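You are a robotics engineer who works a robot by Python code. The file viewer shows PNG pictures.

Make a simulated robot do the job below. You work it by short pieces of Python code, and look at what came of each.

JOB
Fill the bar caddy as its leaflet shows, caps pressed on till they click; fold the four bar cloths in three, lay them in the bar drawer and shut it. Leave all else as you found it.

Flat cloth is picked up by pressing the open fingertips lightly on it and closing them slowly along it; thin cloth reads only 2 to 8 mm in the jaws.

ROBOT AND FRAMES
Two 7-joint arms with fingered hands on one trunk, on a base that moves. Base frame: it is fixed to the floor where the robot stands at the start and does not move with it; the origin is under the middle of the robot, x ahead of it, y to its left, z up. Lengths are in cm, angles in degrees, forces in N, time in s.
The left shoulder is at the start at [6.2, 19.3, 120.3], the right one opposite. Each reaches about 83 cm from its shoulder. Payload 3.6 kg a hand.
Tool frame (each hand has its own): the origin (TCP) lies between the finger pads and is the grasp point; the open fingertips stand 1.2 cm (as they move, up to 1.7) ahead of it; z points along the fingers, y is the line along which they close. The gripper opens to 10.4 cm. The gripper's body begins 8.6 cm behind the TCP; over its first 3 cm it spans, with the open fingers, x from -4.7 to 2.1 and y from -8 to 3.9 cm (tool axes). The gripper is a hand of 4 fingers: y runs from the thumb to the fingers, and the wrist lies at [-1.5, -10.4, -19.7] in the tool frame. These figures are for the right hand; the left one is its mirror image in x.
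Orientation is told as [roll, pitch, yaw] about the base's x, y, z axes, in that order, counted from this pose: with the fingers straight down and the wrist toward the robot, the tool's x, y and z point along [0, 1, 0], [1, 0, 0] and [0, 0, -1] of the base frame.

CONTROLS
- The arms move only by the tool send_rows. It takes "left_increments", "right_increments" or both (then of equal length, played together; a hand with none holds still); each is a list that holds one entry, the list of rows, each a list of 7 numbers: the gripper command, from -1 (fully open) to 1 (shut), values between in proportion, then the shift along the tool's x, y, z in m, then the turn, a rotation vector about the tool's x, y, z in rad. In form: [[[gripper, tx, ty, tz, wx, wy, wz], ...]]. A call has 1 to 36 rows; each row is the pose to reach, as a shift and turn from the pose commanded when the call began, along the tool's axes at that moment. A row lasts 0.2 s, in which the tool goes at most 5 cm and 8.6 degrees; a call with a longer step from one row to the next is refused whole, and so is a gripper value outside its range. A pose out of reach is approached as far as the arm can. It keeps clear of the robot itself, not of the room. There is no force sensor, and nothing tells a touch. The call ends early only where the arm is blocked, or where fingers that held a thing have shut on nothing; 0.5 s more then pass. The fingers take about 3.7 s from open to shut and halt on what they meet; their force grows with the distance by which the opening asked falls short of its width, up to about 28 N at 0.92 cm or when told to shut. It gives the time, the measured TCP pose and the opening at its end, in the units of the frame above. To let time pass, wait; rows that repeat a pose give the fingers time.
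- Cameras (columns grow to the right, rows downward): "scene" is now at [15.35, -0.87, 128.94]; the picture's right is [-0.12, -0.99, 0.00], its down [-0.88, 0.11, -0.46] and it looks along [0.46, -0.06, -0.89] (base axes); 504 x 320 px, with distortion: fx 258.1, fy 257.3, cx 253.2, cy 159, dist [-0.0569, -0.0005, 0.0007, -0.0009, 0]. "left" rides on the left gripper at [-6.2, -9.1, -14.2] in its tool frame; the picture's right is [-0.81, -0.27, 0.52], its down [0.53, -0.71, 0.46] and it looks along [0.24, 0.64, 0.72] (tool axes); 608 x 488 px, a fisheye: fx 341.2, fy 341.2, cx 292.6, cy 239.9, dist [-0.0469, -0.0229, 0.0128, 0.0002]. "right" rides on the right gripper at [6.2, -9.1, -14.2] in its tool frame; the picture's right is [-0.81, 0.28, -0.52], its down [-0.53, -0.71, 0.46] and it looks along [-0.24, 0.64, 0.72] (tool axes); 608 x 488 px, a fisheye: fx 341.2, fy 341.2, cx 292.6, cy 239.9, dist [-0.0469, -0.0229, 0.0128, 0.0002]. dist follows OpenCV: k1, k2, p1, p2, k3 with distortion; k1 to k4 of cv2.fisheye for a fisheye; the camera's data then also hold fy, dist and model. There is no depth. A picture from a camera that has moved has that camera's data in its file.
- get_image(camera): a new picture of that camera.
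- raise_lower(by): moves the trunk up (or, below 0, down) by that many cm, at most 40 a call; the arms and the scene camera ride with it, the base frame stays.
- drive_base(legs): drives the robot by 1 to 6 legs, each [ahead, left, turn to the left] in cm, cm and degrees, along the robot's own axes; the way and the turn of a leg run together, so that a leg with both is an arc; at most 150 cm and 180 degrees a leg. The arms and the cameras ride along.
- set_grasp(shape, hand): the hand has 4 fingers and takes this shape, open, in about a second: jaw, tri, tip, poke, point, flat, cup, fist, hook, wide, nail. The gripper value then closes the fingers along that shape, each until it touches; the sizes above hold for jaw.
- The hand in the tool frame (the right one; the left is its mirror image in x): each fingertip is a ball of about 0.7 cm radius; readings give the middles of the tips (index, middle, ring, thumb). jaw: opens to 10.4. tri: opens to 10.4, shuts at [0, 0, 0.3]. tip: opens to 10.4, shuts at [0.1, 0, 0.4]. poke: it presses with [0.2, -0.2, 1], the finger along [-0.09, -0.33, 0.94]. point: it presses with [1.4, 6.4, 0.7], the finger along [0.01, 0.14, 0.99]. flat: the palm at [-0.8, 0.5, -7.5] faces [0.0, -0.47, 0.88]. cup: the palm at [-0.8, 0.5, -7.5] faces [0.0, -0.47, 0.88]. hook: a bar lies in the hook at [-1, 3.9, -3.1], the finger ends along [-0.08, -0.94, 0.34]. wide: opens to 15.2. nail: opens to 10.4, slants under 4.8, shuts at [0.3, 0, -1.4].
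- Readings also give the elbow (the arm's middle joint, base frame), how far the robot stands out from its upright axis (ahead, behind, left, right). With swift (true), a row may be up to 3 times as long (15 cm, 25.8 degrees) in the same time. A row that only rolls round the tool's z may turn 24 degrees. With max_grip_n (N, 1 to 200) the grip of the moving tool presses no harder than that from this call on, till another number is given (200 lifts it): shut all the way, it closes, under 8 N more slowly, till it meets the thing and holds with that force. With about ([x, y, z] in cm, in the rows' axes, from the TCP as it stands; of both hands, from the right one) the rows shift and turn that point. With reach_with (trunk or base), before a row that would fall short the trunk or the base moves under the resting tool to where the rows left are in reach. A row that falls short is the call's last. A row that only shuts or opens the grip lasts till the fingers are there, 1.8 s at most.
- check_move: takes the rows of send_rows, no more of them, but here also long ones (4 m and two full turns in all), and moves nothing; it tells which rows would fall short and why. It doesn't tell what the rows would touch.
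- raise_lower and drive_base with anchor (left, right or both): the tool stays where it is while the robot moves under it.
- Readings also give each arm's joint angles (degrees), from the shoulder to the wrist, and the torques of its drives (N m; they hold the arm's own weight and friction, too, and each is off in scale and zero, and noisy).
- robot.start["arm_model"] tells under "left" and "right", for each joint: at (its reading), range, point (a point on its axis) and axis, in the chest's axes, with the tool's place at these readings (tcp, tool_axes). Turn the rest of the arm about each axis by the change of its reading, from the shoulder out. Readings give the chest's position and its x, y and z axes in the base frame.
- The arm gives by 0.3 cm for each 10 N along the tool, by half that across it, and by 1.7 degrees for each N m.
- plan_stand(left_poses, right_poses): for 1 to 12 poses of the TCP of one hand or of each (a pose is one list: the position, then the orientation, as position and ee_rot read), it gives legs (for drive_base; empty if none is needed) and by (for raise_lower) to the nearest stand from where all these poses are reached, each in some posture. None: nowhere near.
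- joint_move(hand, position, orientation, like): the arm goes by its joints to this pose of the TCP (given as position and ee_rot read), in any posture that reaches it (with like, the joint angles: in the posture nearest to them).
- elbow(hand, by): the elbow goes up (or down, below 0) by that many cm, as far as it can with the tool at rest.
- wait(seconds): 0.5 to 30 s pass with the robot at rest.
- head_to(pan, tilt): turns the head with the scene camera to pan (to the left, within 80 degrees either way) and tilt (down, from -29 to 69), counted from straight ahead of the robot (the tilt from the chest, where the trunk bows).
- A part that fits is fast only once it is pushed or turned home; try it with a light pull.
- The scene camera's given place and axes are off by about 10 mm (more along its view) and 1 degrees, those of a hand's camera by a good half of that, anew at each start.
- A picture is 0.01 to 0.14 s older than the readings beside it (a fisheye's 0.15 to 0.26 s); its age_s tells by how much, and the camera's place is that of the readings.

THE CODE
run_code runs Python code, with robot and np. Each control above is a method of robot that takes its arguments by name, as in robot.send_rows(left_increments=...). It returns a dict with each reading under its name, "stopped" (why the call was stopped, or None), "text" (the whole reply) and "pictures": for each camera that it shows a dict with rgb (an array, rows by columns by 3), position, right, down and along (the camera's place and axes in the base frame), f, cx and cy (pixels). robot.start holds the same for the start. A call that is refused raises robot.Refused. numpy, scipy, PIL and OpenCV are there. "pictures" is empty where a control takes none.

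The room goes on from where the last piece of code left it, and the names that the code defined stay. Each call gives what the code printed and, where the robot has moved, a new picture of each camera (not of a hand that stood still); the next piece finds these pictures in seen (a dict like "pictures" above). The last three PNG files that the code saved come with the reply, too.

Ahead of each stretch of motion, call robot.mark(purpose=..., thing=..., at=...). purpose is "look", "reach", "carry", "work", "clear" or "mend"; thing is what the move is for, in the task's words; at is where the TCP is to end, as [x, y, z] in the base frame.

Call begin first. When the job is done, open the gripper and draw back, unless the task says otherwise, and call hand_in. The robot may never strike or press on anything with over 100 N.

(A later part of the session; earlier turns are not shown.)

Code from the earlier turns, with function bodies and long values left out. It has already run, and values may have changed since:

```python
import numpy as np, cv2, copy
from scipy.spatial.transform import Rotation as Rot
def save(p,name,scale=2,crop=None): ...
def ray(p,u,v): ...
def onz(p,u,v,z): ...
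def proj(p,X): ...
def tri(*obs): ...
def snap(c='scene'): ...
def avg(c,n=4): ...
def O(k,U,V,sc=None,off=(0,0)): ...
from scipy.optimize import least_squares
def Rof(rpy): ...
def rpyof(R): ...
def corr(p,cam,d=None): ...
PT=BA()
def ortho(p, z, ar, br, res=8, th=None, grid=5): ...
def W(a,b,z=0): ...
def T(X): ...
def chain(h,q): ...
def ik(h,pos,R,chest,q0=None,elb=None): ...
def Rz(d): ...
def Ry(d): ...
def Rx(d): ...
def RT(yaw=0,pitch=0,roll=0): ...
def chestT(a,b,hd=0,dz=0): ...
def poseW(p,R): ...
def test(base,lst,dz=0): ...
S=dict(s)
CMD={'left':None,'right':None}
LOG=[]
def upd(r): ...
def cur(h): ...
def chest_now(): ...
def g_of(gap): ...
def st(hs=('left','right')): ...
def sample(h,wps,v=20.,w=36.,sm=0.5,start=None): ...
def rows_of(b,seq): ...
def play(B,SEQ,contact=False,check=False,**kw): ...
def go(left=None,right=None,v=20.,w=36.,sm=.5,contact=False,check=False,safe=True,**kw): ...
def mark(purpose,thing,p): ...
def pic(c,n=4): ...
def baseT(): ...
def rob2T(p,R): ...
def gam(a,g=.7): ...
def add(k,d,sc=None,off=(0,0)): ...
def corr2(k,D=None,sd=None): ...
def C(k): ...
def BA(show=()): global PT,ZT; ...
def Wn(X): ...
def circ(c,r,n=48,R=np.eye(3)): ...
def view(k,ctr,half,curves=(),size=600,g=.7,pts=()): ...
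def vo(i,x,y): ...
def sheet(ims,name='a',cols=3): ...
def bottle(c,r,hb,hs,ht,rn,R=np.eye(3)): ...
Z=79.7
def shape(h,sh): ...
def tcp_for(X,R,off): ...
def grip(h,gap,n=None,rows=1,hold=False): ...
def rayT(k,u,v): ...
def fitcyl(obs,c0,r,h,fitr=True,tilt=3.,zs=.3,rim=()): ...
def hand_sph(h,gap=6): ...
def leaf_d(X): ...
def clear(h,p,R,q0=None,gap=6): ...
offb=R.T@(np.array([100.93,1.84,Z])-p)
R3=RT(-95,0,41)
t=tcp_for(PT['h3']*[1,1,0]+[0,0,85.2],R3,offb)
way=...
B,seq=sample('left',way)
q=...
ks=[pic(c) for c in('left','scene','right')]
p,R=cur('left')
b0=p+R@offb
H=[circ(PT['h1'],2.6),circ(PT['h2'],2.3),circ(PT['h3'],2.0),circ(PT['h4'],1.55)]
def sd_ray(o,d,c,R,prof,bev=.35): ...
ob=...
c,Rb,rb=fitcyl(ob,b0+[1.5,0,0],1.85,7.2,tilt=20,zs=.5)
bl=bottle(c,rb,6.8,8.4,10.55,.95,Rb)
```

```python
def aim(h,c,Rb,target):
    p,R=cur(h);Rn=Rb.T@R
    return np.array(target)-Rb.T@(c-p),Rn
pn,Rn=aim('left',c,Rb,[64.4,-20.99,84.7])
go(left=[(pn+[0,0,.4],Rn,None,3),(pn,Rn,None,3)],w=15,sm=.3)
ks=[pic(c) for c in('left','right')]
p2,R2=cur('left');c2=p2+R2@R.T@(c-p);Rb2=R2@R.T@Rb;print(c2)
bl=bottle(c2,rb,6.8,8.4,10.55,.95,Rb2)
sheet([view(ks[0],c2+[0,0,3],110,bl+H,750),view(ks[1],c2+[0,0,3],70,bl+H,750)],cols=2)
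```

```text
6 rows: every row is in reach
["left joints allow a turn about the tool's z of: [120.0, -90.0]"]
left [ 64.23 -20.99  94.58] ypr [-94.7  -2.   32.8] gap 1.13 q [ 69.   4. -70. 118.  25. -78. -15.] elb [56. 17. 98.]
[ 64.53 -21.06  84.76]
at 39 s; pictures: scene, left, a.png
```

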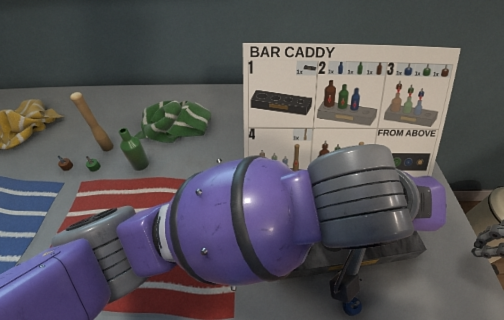

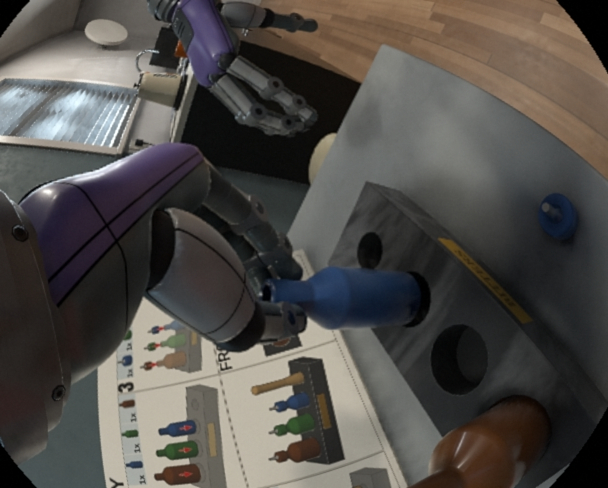

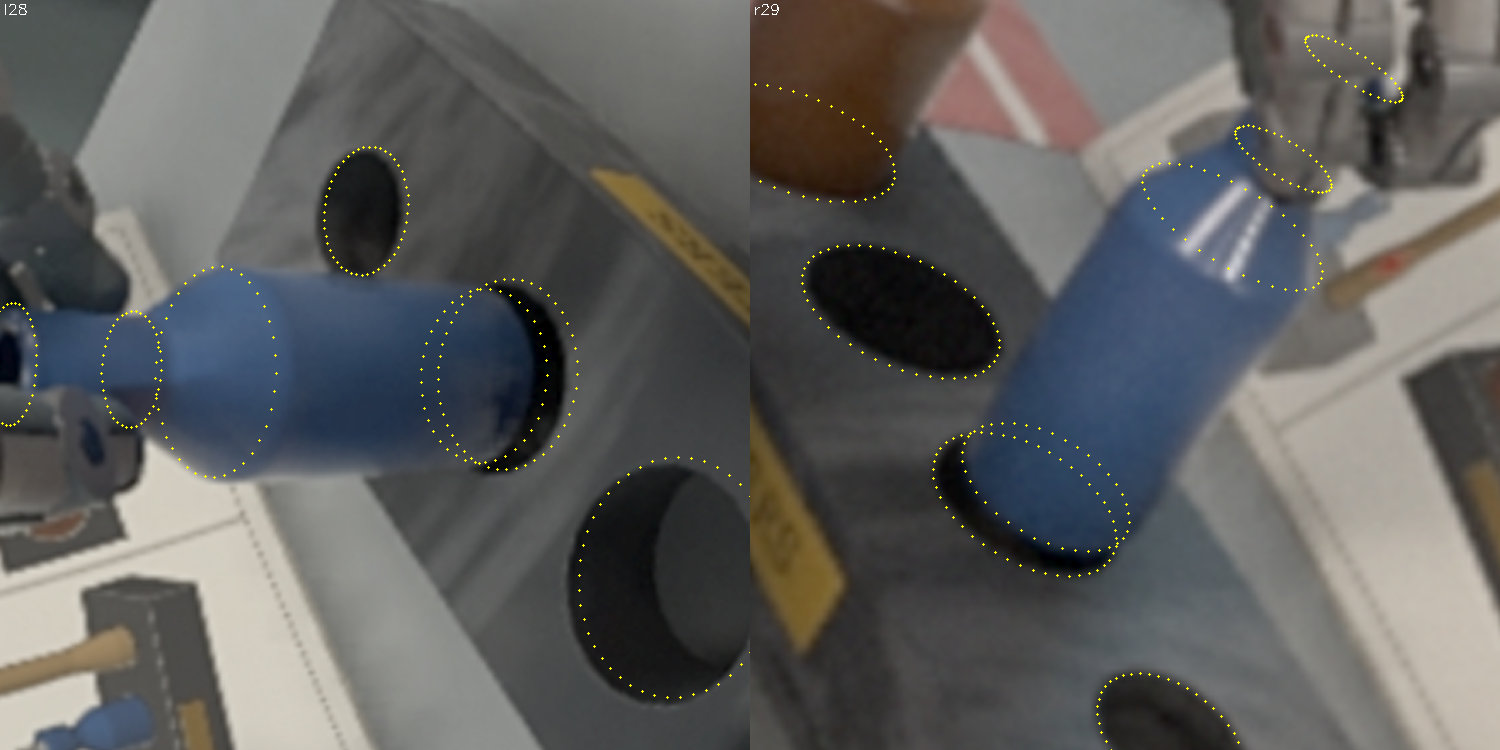

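```python
p,R=cur('left');dl=np.array([-.17,.07,0])
go(left=[(p+dl+[0,0,-.2],R,None,1),(p+dl+[0,0,-3.6],R,None,3.5)],sm=.3)
ks=[pic(c) for c in('left','right')]
p3,R3_=cur('left');c3=p3+R3_@R2.T@(c2-p2);print(c3)
bl=bottle(c3,rb,6.8,8.4,10.55,.95,R3_@R2.T@Rb2)
sheet([view(ks[0],c3+[0,0,6],120,bl+H,750),view(ks[1],c3+[0,0,6],80,bl+H,750)],cols=2)
```

```text
8 rows: every row is in reach
["left joints allow a turn about the tool's z of: [120.0, -80.0]"]
left off by [-0.61 -0.59  1.07]
left [ 63.44 -21.51  92.05] ypr [-95.3  -3.2  32.8] gap 1.14 q [ 66.   5. -72. 117.  22. -73. -16.] elb [54. 17. 97.]
[ 63.73 -21.79  82.24]
at 41 s; pictures: scene, left, a.png
```

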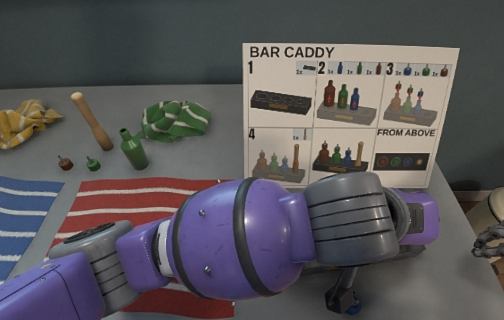

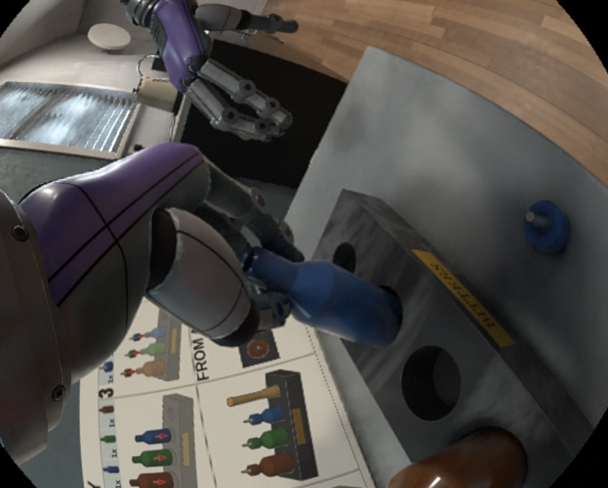

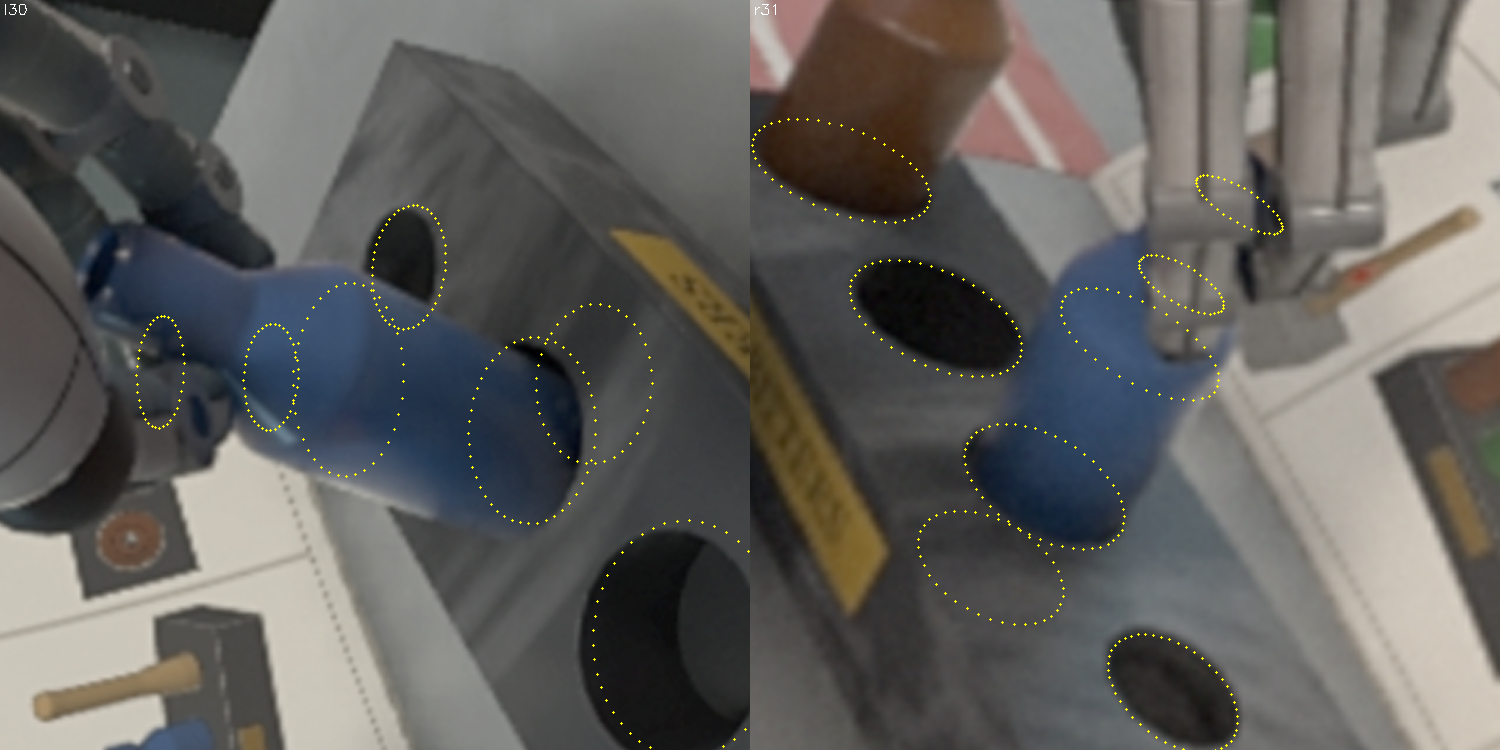

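```python
print(LOG[-1])
ks2=[pic(c,8) for c in('left','right')]
p,R=cur('left');tips=[p+R@np.array(x) for x in S['left_fingertips']]
print(np.array(tips))
sheet([view(ks2[0],p+[0,0,-3],110,H,750,g=.55,pts=tips),view(ks2[1],p+[0,0,-3],70,H,750,g=.55,pts=tips)],cols=2)
```

```text
t: 41.3
left_position: [50.4, -44.13, 92.05]
left_ee_rot: [32.8, -3.2, -117.8]
left_finger_gap: 1.14
left_shape: tri
left_fingertips: [[-1.08, 2.06, 0.49], [0.87, 0.6, 0.07], [2.43, -0.5, -6.5], [0.34, -0.4, -0.09]]
left_joint angles: [65.9, 5.3, -72.1, 117.1, 21.8, -73.2, -15.6]
left_joint torques: [7.86, 10.73, 4.32, -5.57, -0.81, -3.29, -0.41]
left_elbow: [56.9, -4.8, 97.2]
right_position: [35.0, -58.97, 90.01]
right_ee_rot: [0.0, 0.0, 22.5]
right_finger_gap: 10.37
right_shape: jaw
right_fingertips: [[0.54, 5.81, 0.27], [-1.1, 5.94, 0.41], [-2.82, 5.85, -0.02], [-0.01, -5.87, 0.2]]
right_joint angles: [-1.6, 34.9, 49.1, 122.6, 81.2, -96.3, -49.5]
right_joint torques: [1.68, 10.3, 4.17, 3.99, 0.54, 0.38, 0.01]
right_elbow: [6.4, -46.9, 97.7]
left joints allow a turn about the tool's z of: [120.0, -80.0]
trunk travel left (down, up): [-43.4, 10.2]
robot x, y, heading: [23.97, -12.37, -22.7]
stands out: [38.0, 26.0, 26.0, 54.0]
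chest position: [28.01, -13.82, 121.2]
chest axes: [[0.8369, -0.3493, -0.4214], [0.3853, 0.9228, 0.0003], [0.3888, -0.1626, 0.9069]]
head pan, tilt: [0.0, 49.9]
[[ 62.61 -23.55  91.17]
 [ 64.16 -22.15  92.5 ]
 [ 62.05 -20.49  98.79]
 [ 63.72 -21.12  92.29]]
at 41 s; pictures: a.png
```

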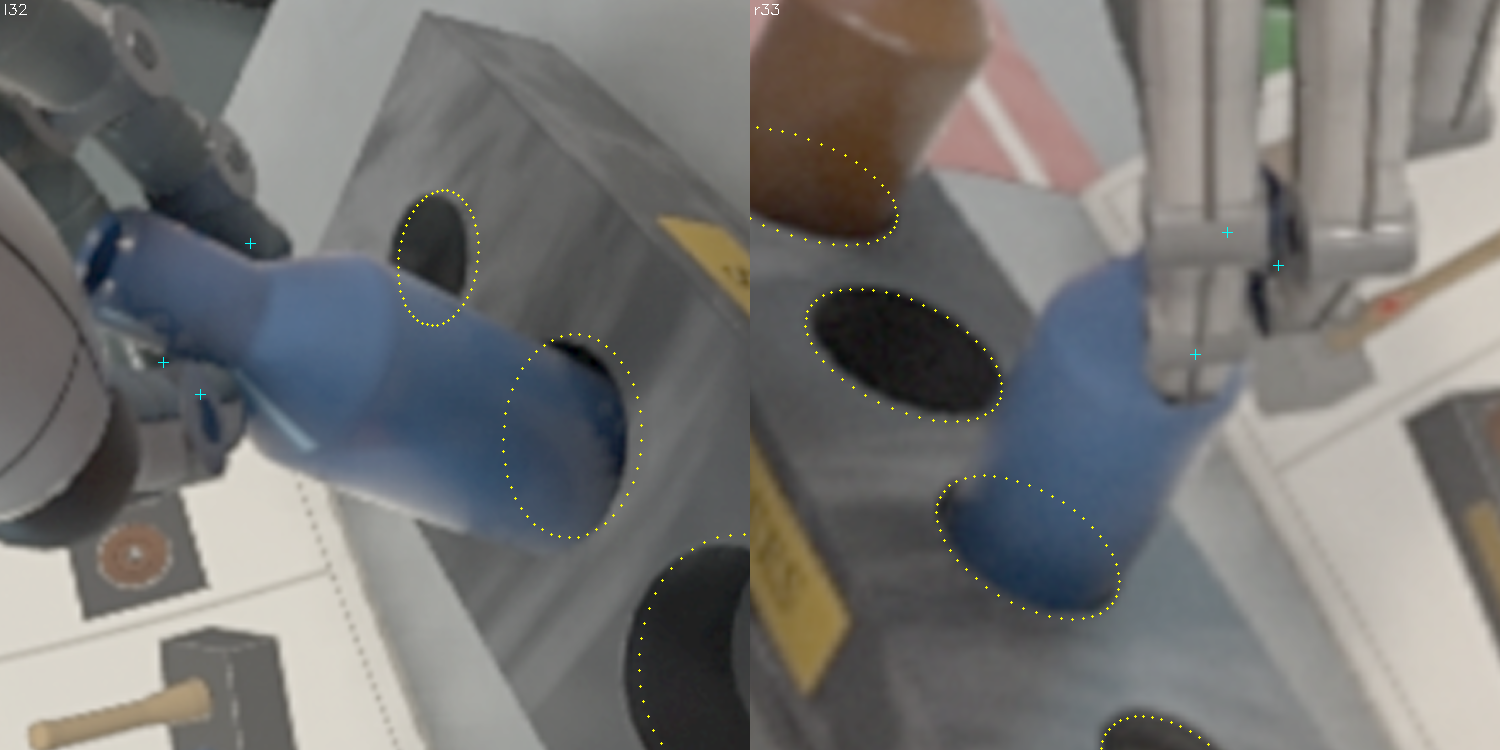

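```python
ob=[vo(-2,x,y) for x,y in[(390,268),(460,305),(540,345),(290,468),(380,497),(470,524),(545,549),(583,540)]]
ob+=[vo(-1,x-750,y) for x,y in[(1030,335),(1000,405),(975,475),(952,530),(1225,420),(1175,490),(1135,560)]]
c,Rb,rb=fitcyl(ob,np.array([64.6,-20.9,83.8]),1.85,7.2,tilt=30,zs=.5,fitr=False,rim=[vo(-2,*q) for q in[(392,310),(385,370),(352,425)]])
bl=bottle(c,rb,6.8,8.4,10.55,.95,Rb)
print([ (Rb.T@(t_-c)).round(2) for t_ in tips],'top',c+Rb@[0,0,10.55],'com',c+Rb@[0,0,4.3])
sheet([view(ks2[0],p+[0,0,-3],110,H+bl,750,g=.55,pts=tips),view(ks2[1],p+[0,0,-3],70,H+bl,750,g=.55,pts=tips)],cols=2)
```

```text
fit [ 65.03 -20.8   83.52   6.21 -15.19   1.83] +- [0.04 0.06 0.08 0.69 0.53 0.02] res [-0.01 -0.04 -0.06 -0.01 -0.02 -0.03  0.02 -0.08 -0.    0.02 -0.04 -0.01  0.09 -0.09 -0.12]
[array([-0.3 , -1.88,  8.26]), array([ 1.52, -0.37,  8.98]), array([ 1.12,  1.98, 15.39]), array([1.03, 0.64, 8.79])] top [ 62.27 -21.93  93.64] com [ 63.9  -21.26  87.65]
at 41 s; pictures: a.png
```

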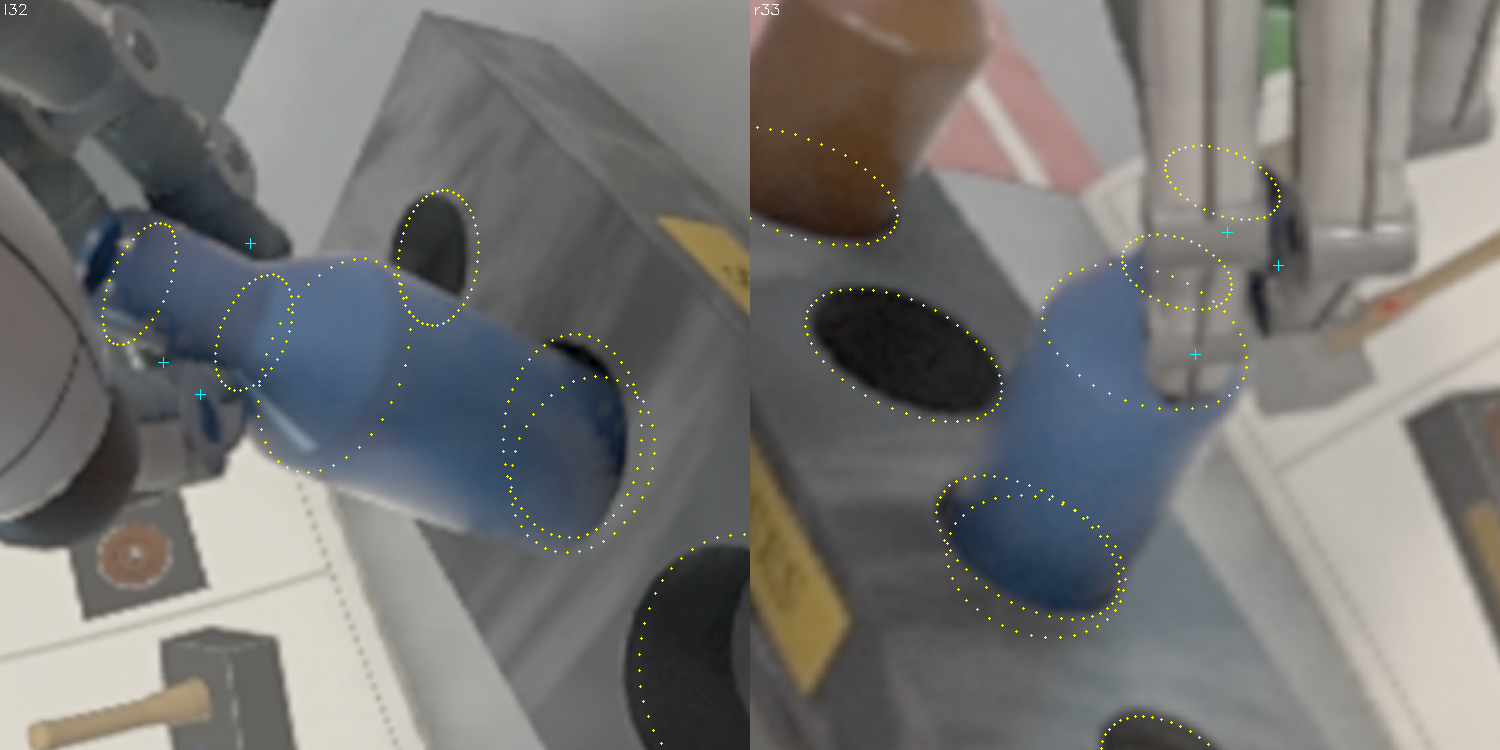

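```python
cB=np.array([64.95,-20.85,83.85]);RB=Rb.copy()
def hh(pr,Rr,gap=6.5):
    pl,Rl=cur('left');A=[(pl+Rl@c,r) for c,r in hand_sph('left',2)];B=[(pr+Rr@c,r) for c,r in hand_sph('right',gap)]
    D=np.array([[np.linalg.norm(a-b)-ra-rb for b,rb in B] for a,ra in A]);return round(D.min(),1),np.unravel_index(D.argmin(),D.shape),round(min(b[2]-r for b,r in B),1)
for yaw,ro in[(0,58),(0,65),(-15,60),(15,60)]:
    Rg=RB@RT(yaw,0,ro);g=tcp_for(cB+RB@[0,0,4.5],Rg,(0,0,.35))
    print(yaw,ro,g,hh(g,Rg),clear('right',g,Rg))
    go(right=[(g-Rg[:,2]*9,Rg,6.5),(g,Rg)],check=True)
```

```text
0 58 [ 63.73 -21.65  88.31] (np.float64(2.0), (np.int64(1), np.int64(2)), np.float64(86.3)) err 0.0 q [ 10.   3.  35. 112.  88. -80. -14.] leaf 11.9(1) green 48.6 lowest 84.5
15 rows: every row is in reach
0 65 [ 63.74 -21.66  88.27] (np.float64(2.2), (np.int64(1), np.int64(2)), np.float64(83.9)) err 0.0 q [ 11.   3.  34. 107.  94. -81. -16.] leaf 11.6(3) green 48.7 lowest 83.2
16 rows: every row is in reach
-15 60 [ 63.66 -21.64  88.28] (np.float64(2.0), (np.int64(1), np.int64(2)), np.float64(84.8)) err 0.0 q [  6.  -8.  38. 118.  85. -73. -12.] leaf 12.0(1) green 49.6 lowest 83.9
17 rows: every row is in reach
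15 60 [ 63.81 -21.64  88.32] (np.float64(2.3), (np.int64(1), np.int64(4)), np.float64(86.3)) err 0.0 q [ 16.  12.  29. 103.  93. -88. -18.] leaf 11.1(5) green 47.8 lowest 84.9
14 rows: every row is in reach
at 41 s; pictures: scene
```

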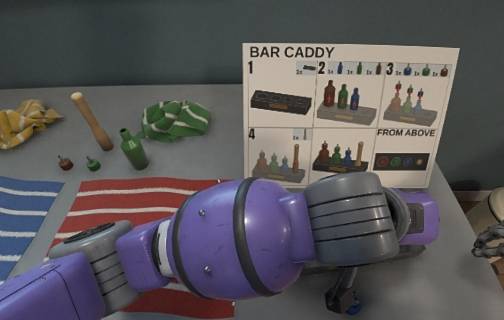

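```python
CMD['left']=(np.array([64.05,-20.92,90.98]),R2.copy())
Rg=RB@RT(3,0,60);g=tcp_for(cB+RB@[0,0,4.5],Rg,(0,0,.35))
mark('mend','blue bottle',g)
shape('right','tri')
go(right=[((61,-34,90.5),Rg,7.2),(g+[0,-6,.6],Rg,6.6,12),(g,Rg,6.4,6)],sm=.6)
ks2=[pic(c,6) for c in('left','right')]
bl=bottle(cB,1.85,6.8,8.4,10.55,.95,RB)
p,R=cur('right');tips=[p+R@np.array(x) for x in S['right_fingertips']];print(np.array(tips),cur('left')[0])
sheet([view(ks2[0],g,130,H+bl,750,g=.55,pts=tips),view(ks2[1],g,150,H+bl,750,g=.55,pts=tips)],cols=2)
```

```text
[[0.76, 5.74, 0.31], [-0.91, 5.94, 0.43], [-2.53, -0.7, -5.25], [0.07, -6.04, 0.26]]
22 rows: every row is in reach
["right joints allow a turn about the tool's z of: [180.0, -160.0]"]
right [ 63.82 -21.59  88.23] ypr [  2.4 -15.3  65.4] gap 6.47 q [  7.  13.  27. 110.  97. -72. -16.] elb [ 26. -29.  91.]
[[ 67.31 -20.71  89.85]
 [ 67.86 -21.42  88.33]
 [ 63.31 -27.73  88.06]
 [ 59.99 -21.56  87.05]] [ 63.46 -21.49  91.99]
at 48 s; pictures: scene, right, a.png
```

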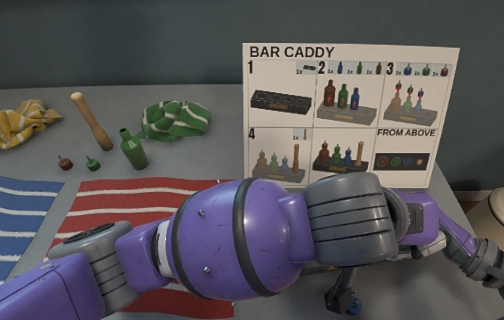

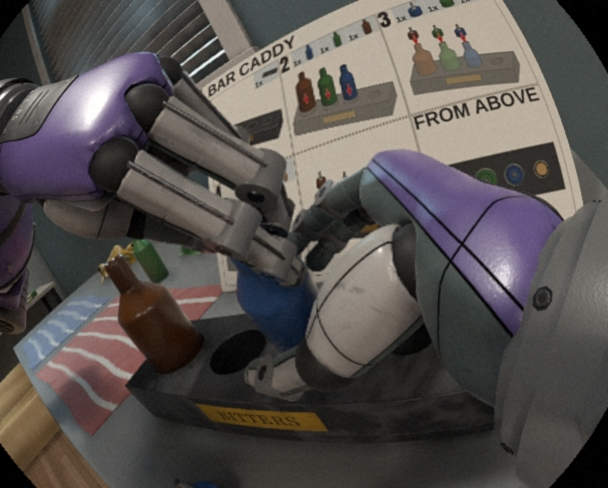

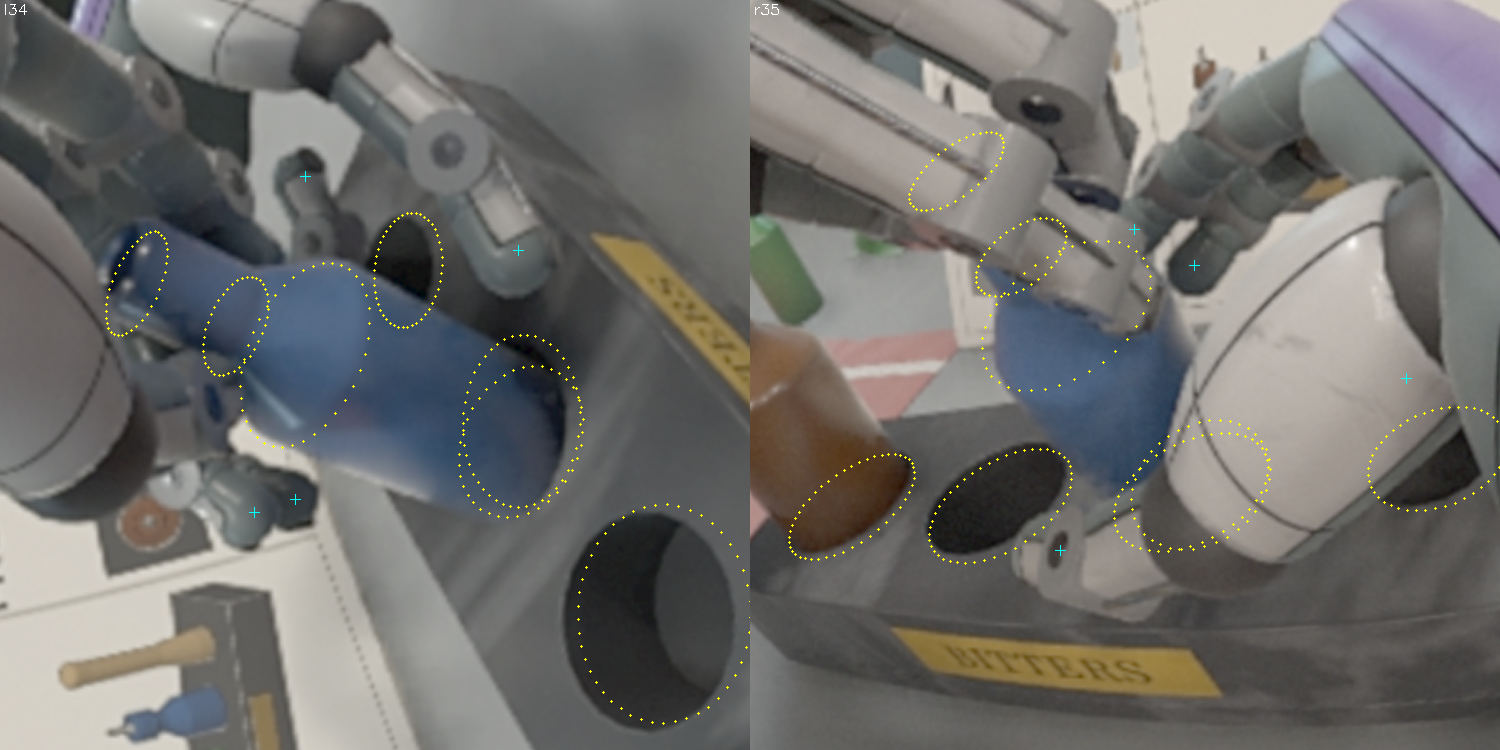

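```python
grip('right',0,18)
p,R=CMD['left']
go(left=[(p+[.1,0,1.6],R,2.5,2),(p+[.8,0,3],R,4.5,3),(p+[1,1,8],R,5,8)],sm=.4)
ks2=[pic(c,6) for c in('left','right')]
p,R=cur('right');tips=[p+R@np.array(x) for x in S['right_fingertips']];print(np.array(tips))
sheet([view(ks2[0],g,100,H+bl,750,g=.55,pts=tips),view(ks2[1],g,130,H+bl,750,g=.55,pts=tips)],cols=2)
```

```text
right gap 3.0 [[0.91, 1.96, 0.43], [-0.97, 2.18, 0.37], [-2.53, -0.7, -6.16], [-0.02, -2.5, 0.28]]
14 rows: every row is in reach
["left joints allow a turn about the tool's z of: [130.0, -100.0]"]
left [ 65.08 -19.89  99.03] ypr [-94.8  -1.8  32.7] gap 4.86 q [ 74.   3. -65. 121.  31. -84. -15.] elb [ 58.  16. 100.]
[[ 65.57 -20.73  89.34]
 [ 66.14 -21.48  87.91]
 [ 63.67 -28.53  88.53]
 [ 61.5  -21.43  87.41]]
at 53 s; pictures: scene, right, left, a.png
```

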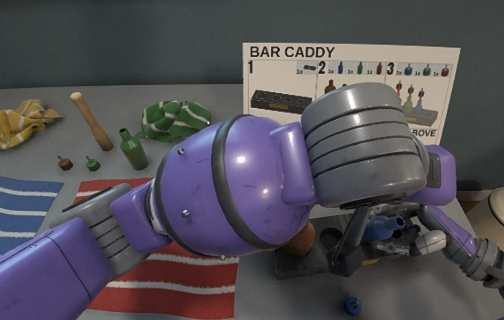

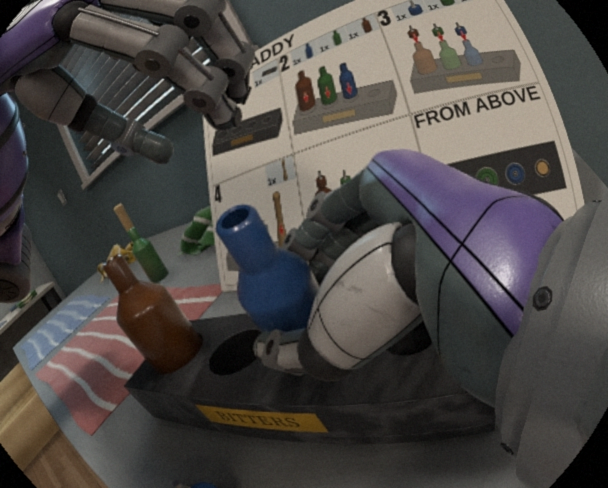

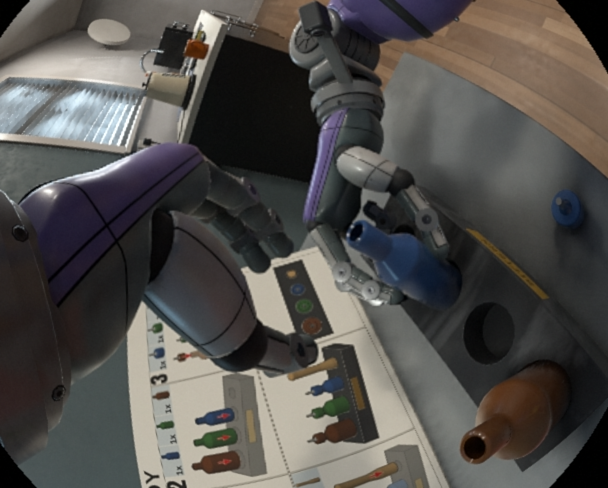

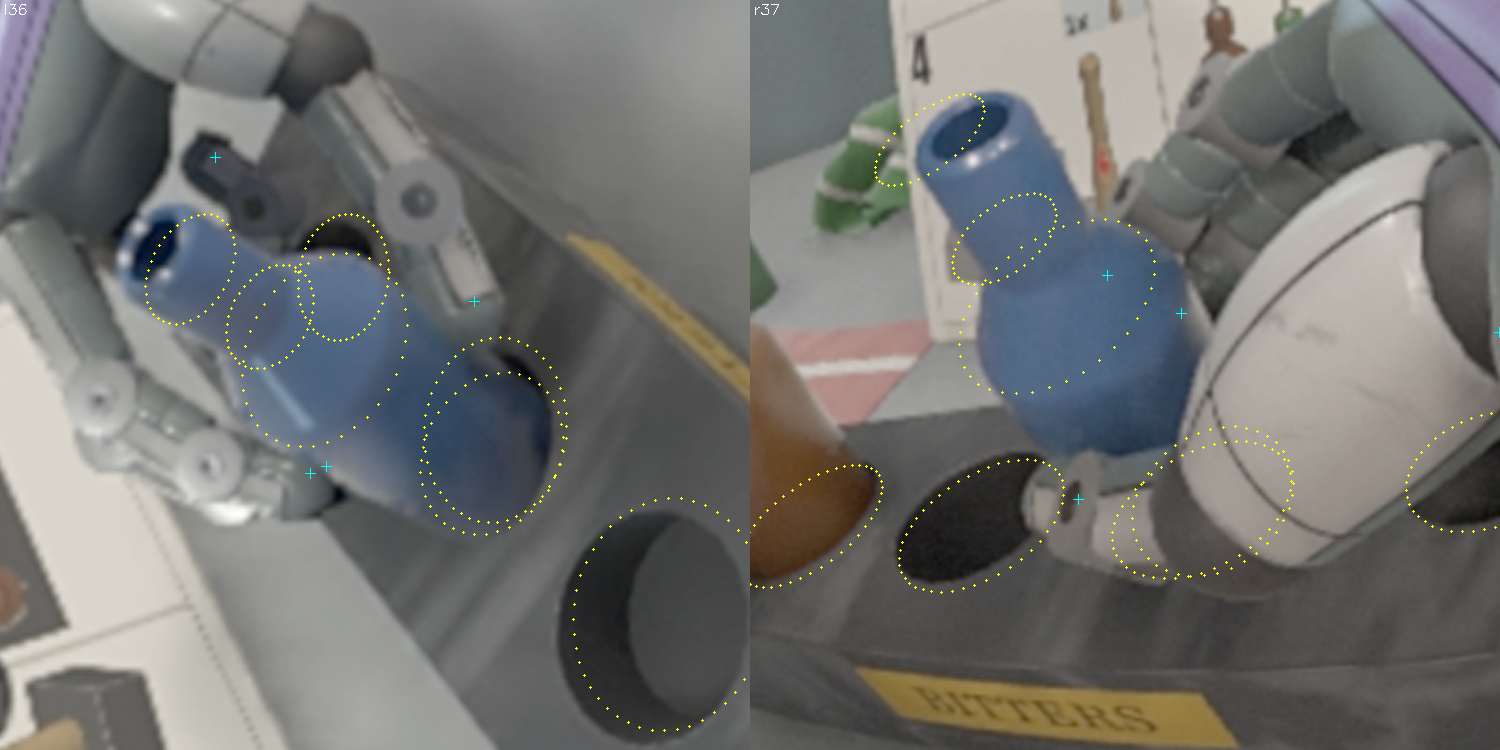

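```python
def fithole(obs,c0,r,z=84.2):
    X=np.array([(lambda o,d:o+d*(z-o[2])/d[2])(*rayT(*q)) for q in obs])
    so=least_squares(lambda x:np.r_[np.hypot(*(X[:,:2]-x[:2]).T)-x[2],(x[2]-r)*.5],[c0[0],c0[1],r])
    print('hole',so.x,so.fun.round(2));return np.r_[so.x[:2],z]
fithole([vo(-2,*q) for q in[(558,630),(580,555),(625,518),(665,510),(720,530),(600,722),(650,744),(700,735)]],PT['h2'],2.28)
fithole([vo(-1,x-750,y) for x,y in[(897,550),(920,500),(965,468),(1020,454),(915,578),(945,582),(990,567)]],PT['h2'],2.28)
fithole([vo(-2,*q) for q in[(510,355),(540,380),(552,430),(543,470)]],PT['h3'],1.97)
print(PT['h2'],PT['h3'])
ob=[vo(-2,x,y) for x,y in[(385,268),(430,312),(495,368),(270,437),(350,480),(430,522)]]
ob+=[vo(-1,x-750,y) for x,y in[(980,350),(1003,405),(1030,448),(1180,275),(1205,330)]]
def fitbottle(ob,top,c0,r,hb,ht,tilt=30,zs=.5):
    rs=[rayT(*o) for o in ob];rt=[rayT(*o) for o in top]
    def f(x):
        R=Rot.from_rotvec(np.radians([x[3],x[4],0])).as_matrix();e=[sd_ray(o,d,x[:3],R,(r,hb+.4))/.06 for o,d in rs]
        for o,d in rt: e+=list(np.cross(x[:3]+R@[0,0,ht]-o,d)/.05)
        return np.r_[e,(x[:2]-c0[:2])/1.,(x[2]-c0[2])/zs,x[3:5]/tilt]
    so=least_squares(f,np.r_[c0,0,0],x_scale=[1,1,1,5,5],loss='soft_l1')
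    print('fit',so.x,'+-',np.sqrt(np.diag(np.linalg.inv(so.jac.T@so.jac))),'res',(so.fun[:-5]*.06).round(2))
    return so.x[:3],Rot.from_rotvec(np.radians([so.x[3],so.x[4],0])).as_matrix()
c,Rb=fitbottle(ob,[vo(-2,157,255),vo(-1,968-750,130)],cB,1.85,6.8,10.55)
bl=bottle(c,1.85,6.8,8.4,10.55,.95,Rb)
sheet([view(ks2[0],g,100,bl,750,g=.55),view(ks2[1],g,130,bl,750,g=.55)],cols=2)
```

```text
hole [ 63.87 -14.99   2.37] [ 0.05  0.06 -0.03 -0.05  0.02 -0.08 -0.03  0.08  0.05]
hole [ 63.74 -14.73   2.29] [-0.05  0.07  0.01 -0.05 -0.03  0.02  0.04  0.01]
hole [ 64.69 -21.1    1.9 ] [-0.04  0.03  0.02 -0.03 -0.04]
[ 63.54 -15.04  84.15] [ 64.4  -20.99  84.19]
fit [ 64.81 -20.24  83.92  13.4  -12.9 ] +- [0.1  0.14 0.08 1.32 0.92] res [ 0.06 -0.12 -0.25 -0.01 -0.02 -0.04 -0.16  0.05  0.11  0.    0.03 -0.12 -0.11  0.03 -0.04  0.07  0.13]
at 53 s; pictures: a.png
```

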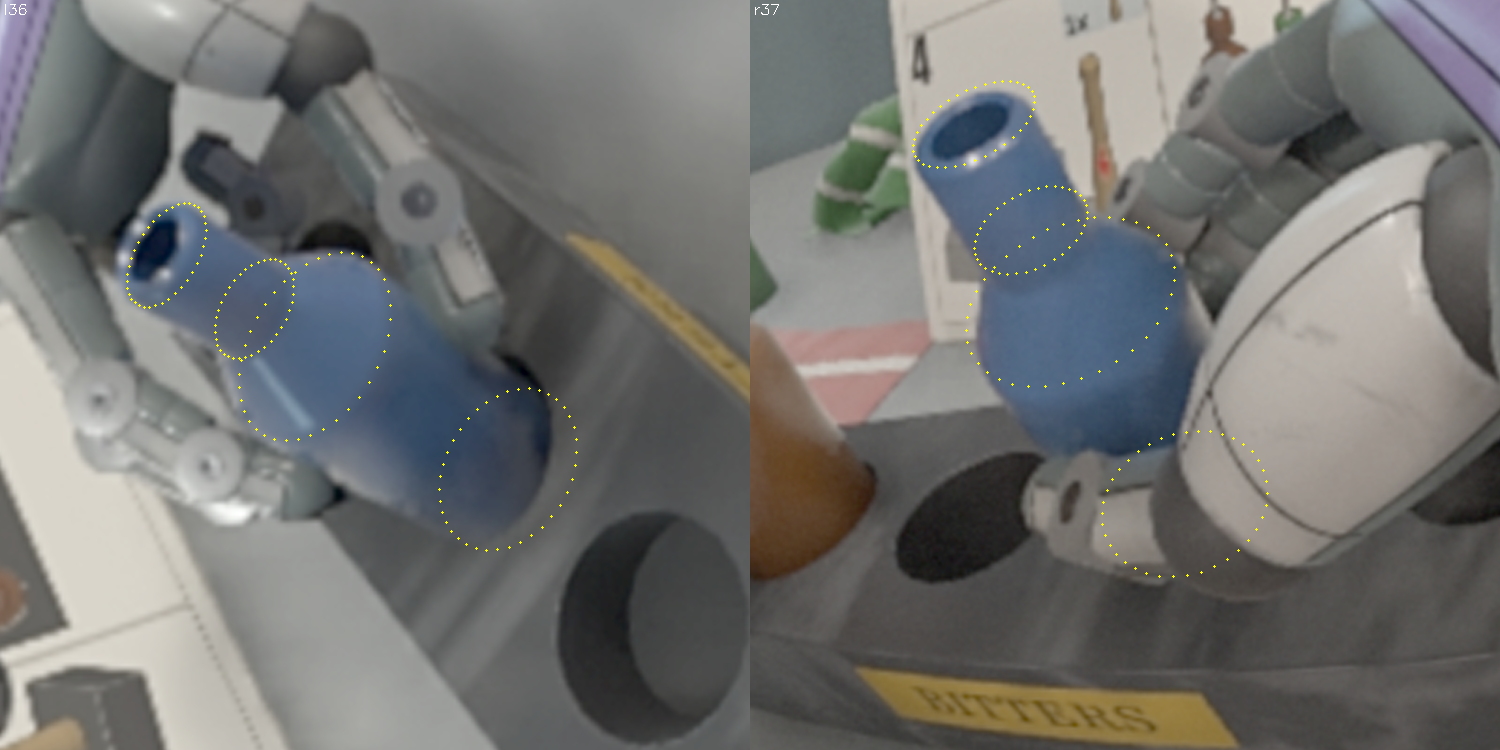

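```python
c=np.array([64.85,-20.4,83.95]);ax=Rot.from_matrix(Rb).as_rotvec();th=np.linalg.norm(ax);ax/=th;dr=Rb[:,2]*[1,1,0];dr/=np.linalg.norm(dr);print(np.degrees(th),dr)
p,R=cur('right');cl=R.T@(c-p);Rl=R.T@Rb
def hand_for(cb,Rbot): Rn=Rbot@Rl.T;return cb-Rn@cl,Rn
hc=np.array([64.6,-20.97,84.3]);Pc=hc+2.1*dr
def bpose(t,dip):
    Rr=Rot.from_rotvec(ax*np.radians(t)).as_matrix();return Pc+Rr@(-1.85*dr-np.array([0,0,dip])),Rr
way=[]
for t,dip in[(16,.65),(12,.6),(8,.6),(4,.7),(0,.9)]:
    cb,Rr=bpose(t,dip);print(cb);way.append((*hand_for(cb,Rr),None,1.5))
mark('mend','blue bottle',way[-1][0])
go(right=way,w=10,sm=.4)
upd(robot.wait(seconds=.5));print(S['right_joint torques'],S['right_fingertips'])
ks2=[pic(c_,6) for c_ in('left','right')]
p2,R2=cur('right');c2=p2+R2@cl;Rb2=R2@Rl
bl=bottle(c2,1.85,6.8,8.4,10.55,.95,Rb2)
sheet([view(ks2[0],g,100,bl,750,g=.55),view(ks2[1],g,130,bl,750,g=.55)],cols=2)
```

```text
18.598919741053948 [-0.69 -0.72  0.  ]
[ 64.5  -21.07  84.19]
[ 64.49 -21.09  84.1 ]
[ 64.47 -21.1   83.96]
[ 64.46 -21.12  83.73]
[ 64.43 -21.15  83.4 ]
13 rows: every row is in reach
["right joints allow a turn about the tool's z of: [150.0, -180.0]"]
right off by [0.09 0.18 0.28]
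right [ 64.55 -21.11  88.19] ypr [ 4.4 -2.  52.9] gap 2.93 q [  8.  21.  22. 119.  79. -72.   6.] elb [ 27. -34.  92.]
[1.37, 7.05, 3.2, 2.85, -0.99, 0.02, -0.3] [[0.77, 2.04, 0.39], [-0.91, 2.21, 0.36], [-2.49, -0.4, -6.5], [0.2, -2.41, 0.28]]
at 57 s; pictures: scene, right, a.png
```

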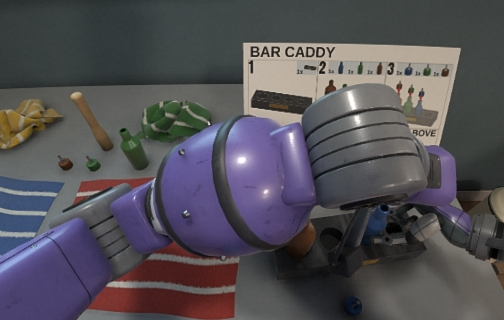

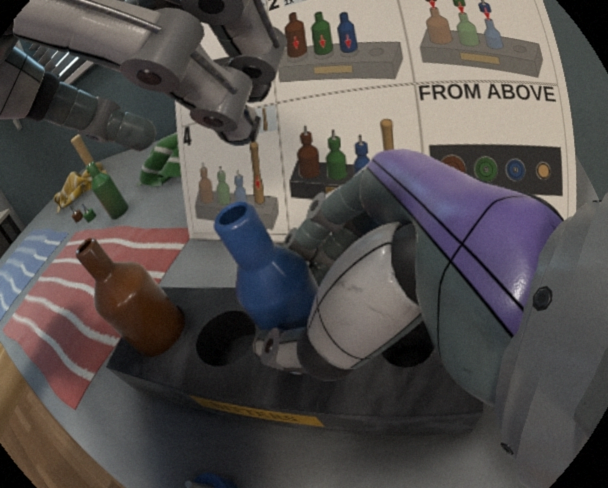

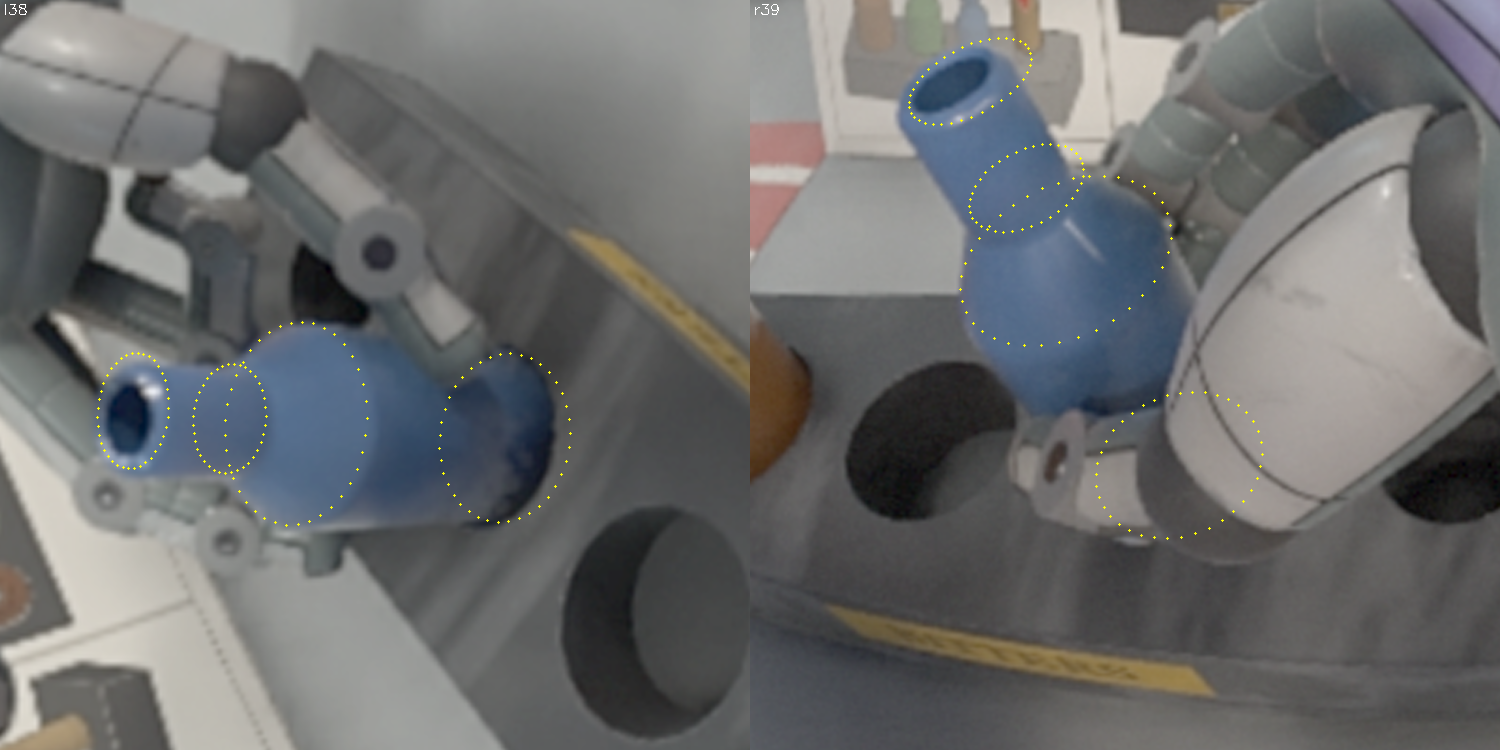

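```python
def triv(*obs):
    X,e=tri(*[(C(k),u,v) for k,u,v in obs]);return T(X),e
print(triv(vo(-2,128,417),vo(-1,951-750,85)),c2,c2+Rb2@[0,0,10.55])
print(way[-1][0],Rot.from_matrix(R2@way[-1][1].T).as_rotvec(degrees=True))
def Jq(h):
    cp,cR=chest_now();P_,R_,pts,axs=chain(h,S[h+'_joint angles']);return np.cross(axs,P_-pts)@cR.T/100
print(Jq('right'))
for t_ in LOG[-3:]: print([l for l in t_.split('\n') if 'right_joint t' in l])
sheet([view(ks2[0],hc+[0,0,1],50,[circ(hc,1.97)],750,g=.45),view(pic('scene',8),hc+[0,0,3],35,[circ(hc,1.97)]+bl,750,g=.55)],cols=2)
```

```text
(array([ 64.38, -20.8 ,  94.36]), [0.1, 0.1]) [ 64.56 -20.92  83.71] [ 64.47 -20.99  94.26]
[ 64.45 -21.29  87.91] [ 0.38 -0.48  0.14]
[[ 0.32 -0.    0.31]
 [-0.   -0.21 -0.  ]
 [ 0.12 -0.37  0.11]
 [-0.02  0.15  0.29]
 [-0.04  0.13  0.18]
 [ 0.2  -0.05  0.09]
 [ 0.01  0.01  0.03]]
['right_joint torques: [3.37, 4.95, 1.86, 5.81, 0.89, 0.26, -0.08]']
['right_joint torques: [3.18, 5.57, 1.8, 6.18, 0.89, 0.54, -0.04]']
['right_joint torques: [1.64, 6.79, 3.17, 3.27, -0.83, 0.07, -0.28]']
at 57 s; pictures: a.png
```

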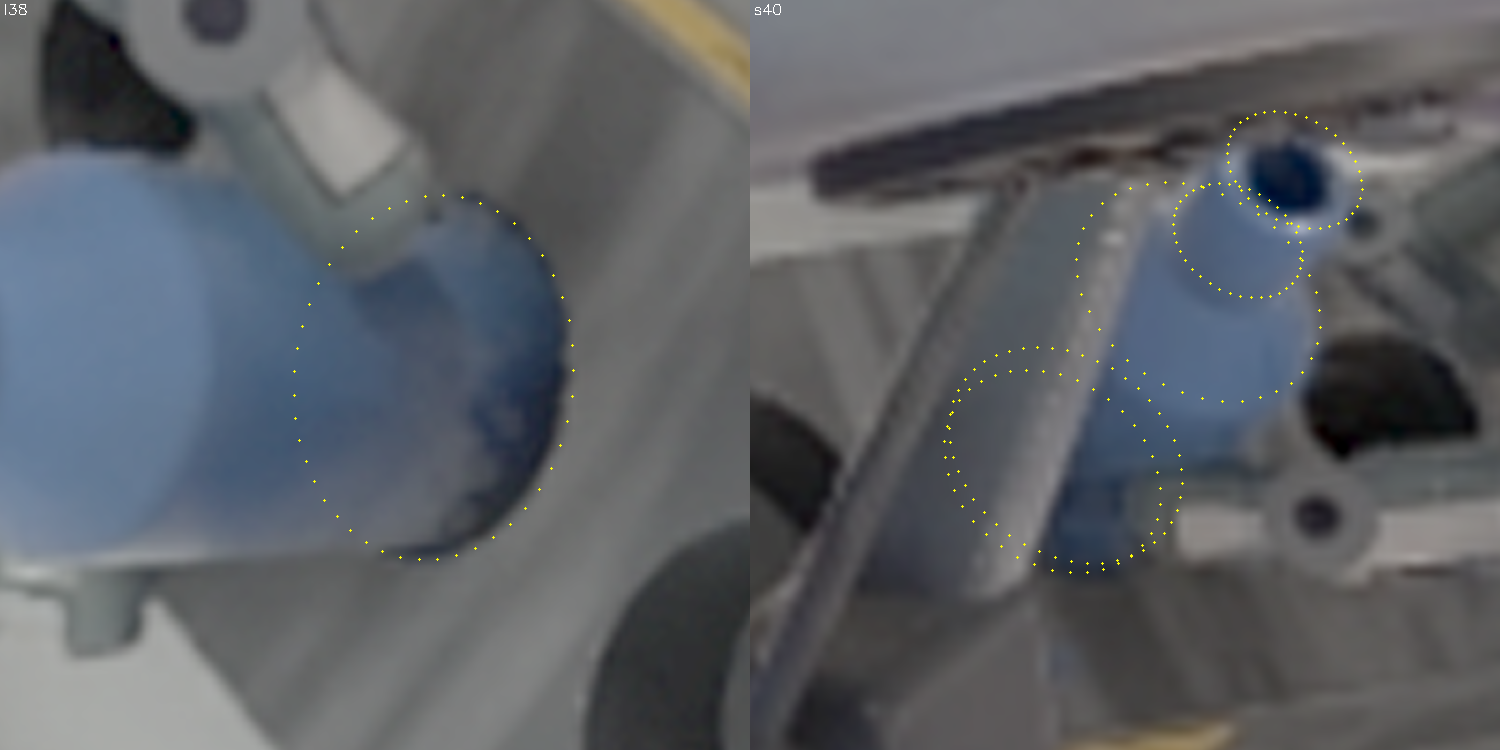

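```python
CMD['right']=way[-1][:2];p,R=cur('right');Rc=way[-1][1]
go(right=[(p+[.03,.08,-.1],Rc,None,1),(p+[.03,.08,-.8],Rc,None,1.5)],sm=.2,contact=True)
print(CMD['right'][0],S['right_joint torques'])
```

```text
6 rows: every row is in reach
["right joints allow a turn about the tool's z of: [150.0, -180.0]"]
right off by [0.   0.33 0.46]
right [ 64.58 -20.68  87.88] ypr [ 4.4 -2.1 53. ] gap 2.92 q [  8.  21.  21. 119.  79. -72.   6.] elb [ 27. -33.  92.]
[ 64.58 -21.01  87.42] [0.13, 6.98, 3.64, 1.2, -2.12, 0.3, -0.48]
at 58 s; pictures: scene, right
```

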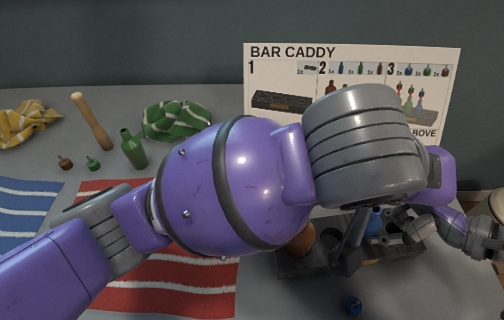

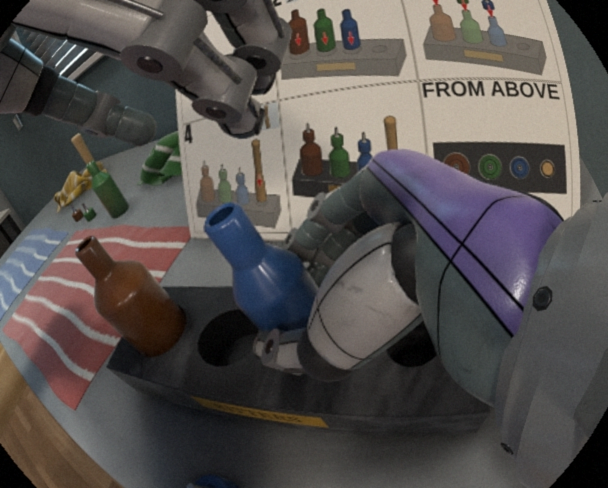

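```python
ks2=[pic(c_,8) for c_ in('left','right','scene')]
sheet([view(ks2[0],hc+[0,0,5],90,[circ(hc,1.97)],750,g=.5),view(ks2[1],hc+[0,0,5],130,[circ(hc,1.97)],750,g=.5),view('l16',hc+[.4,-3,0],55,[],750,g=.4),view('l19',hc+[.4,-3,0],55,[],750,g=.4)],cols=2)
```

```text
at 58 s; pictures: a.png
```

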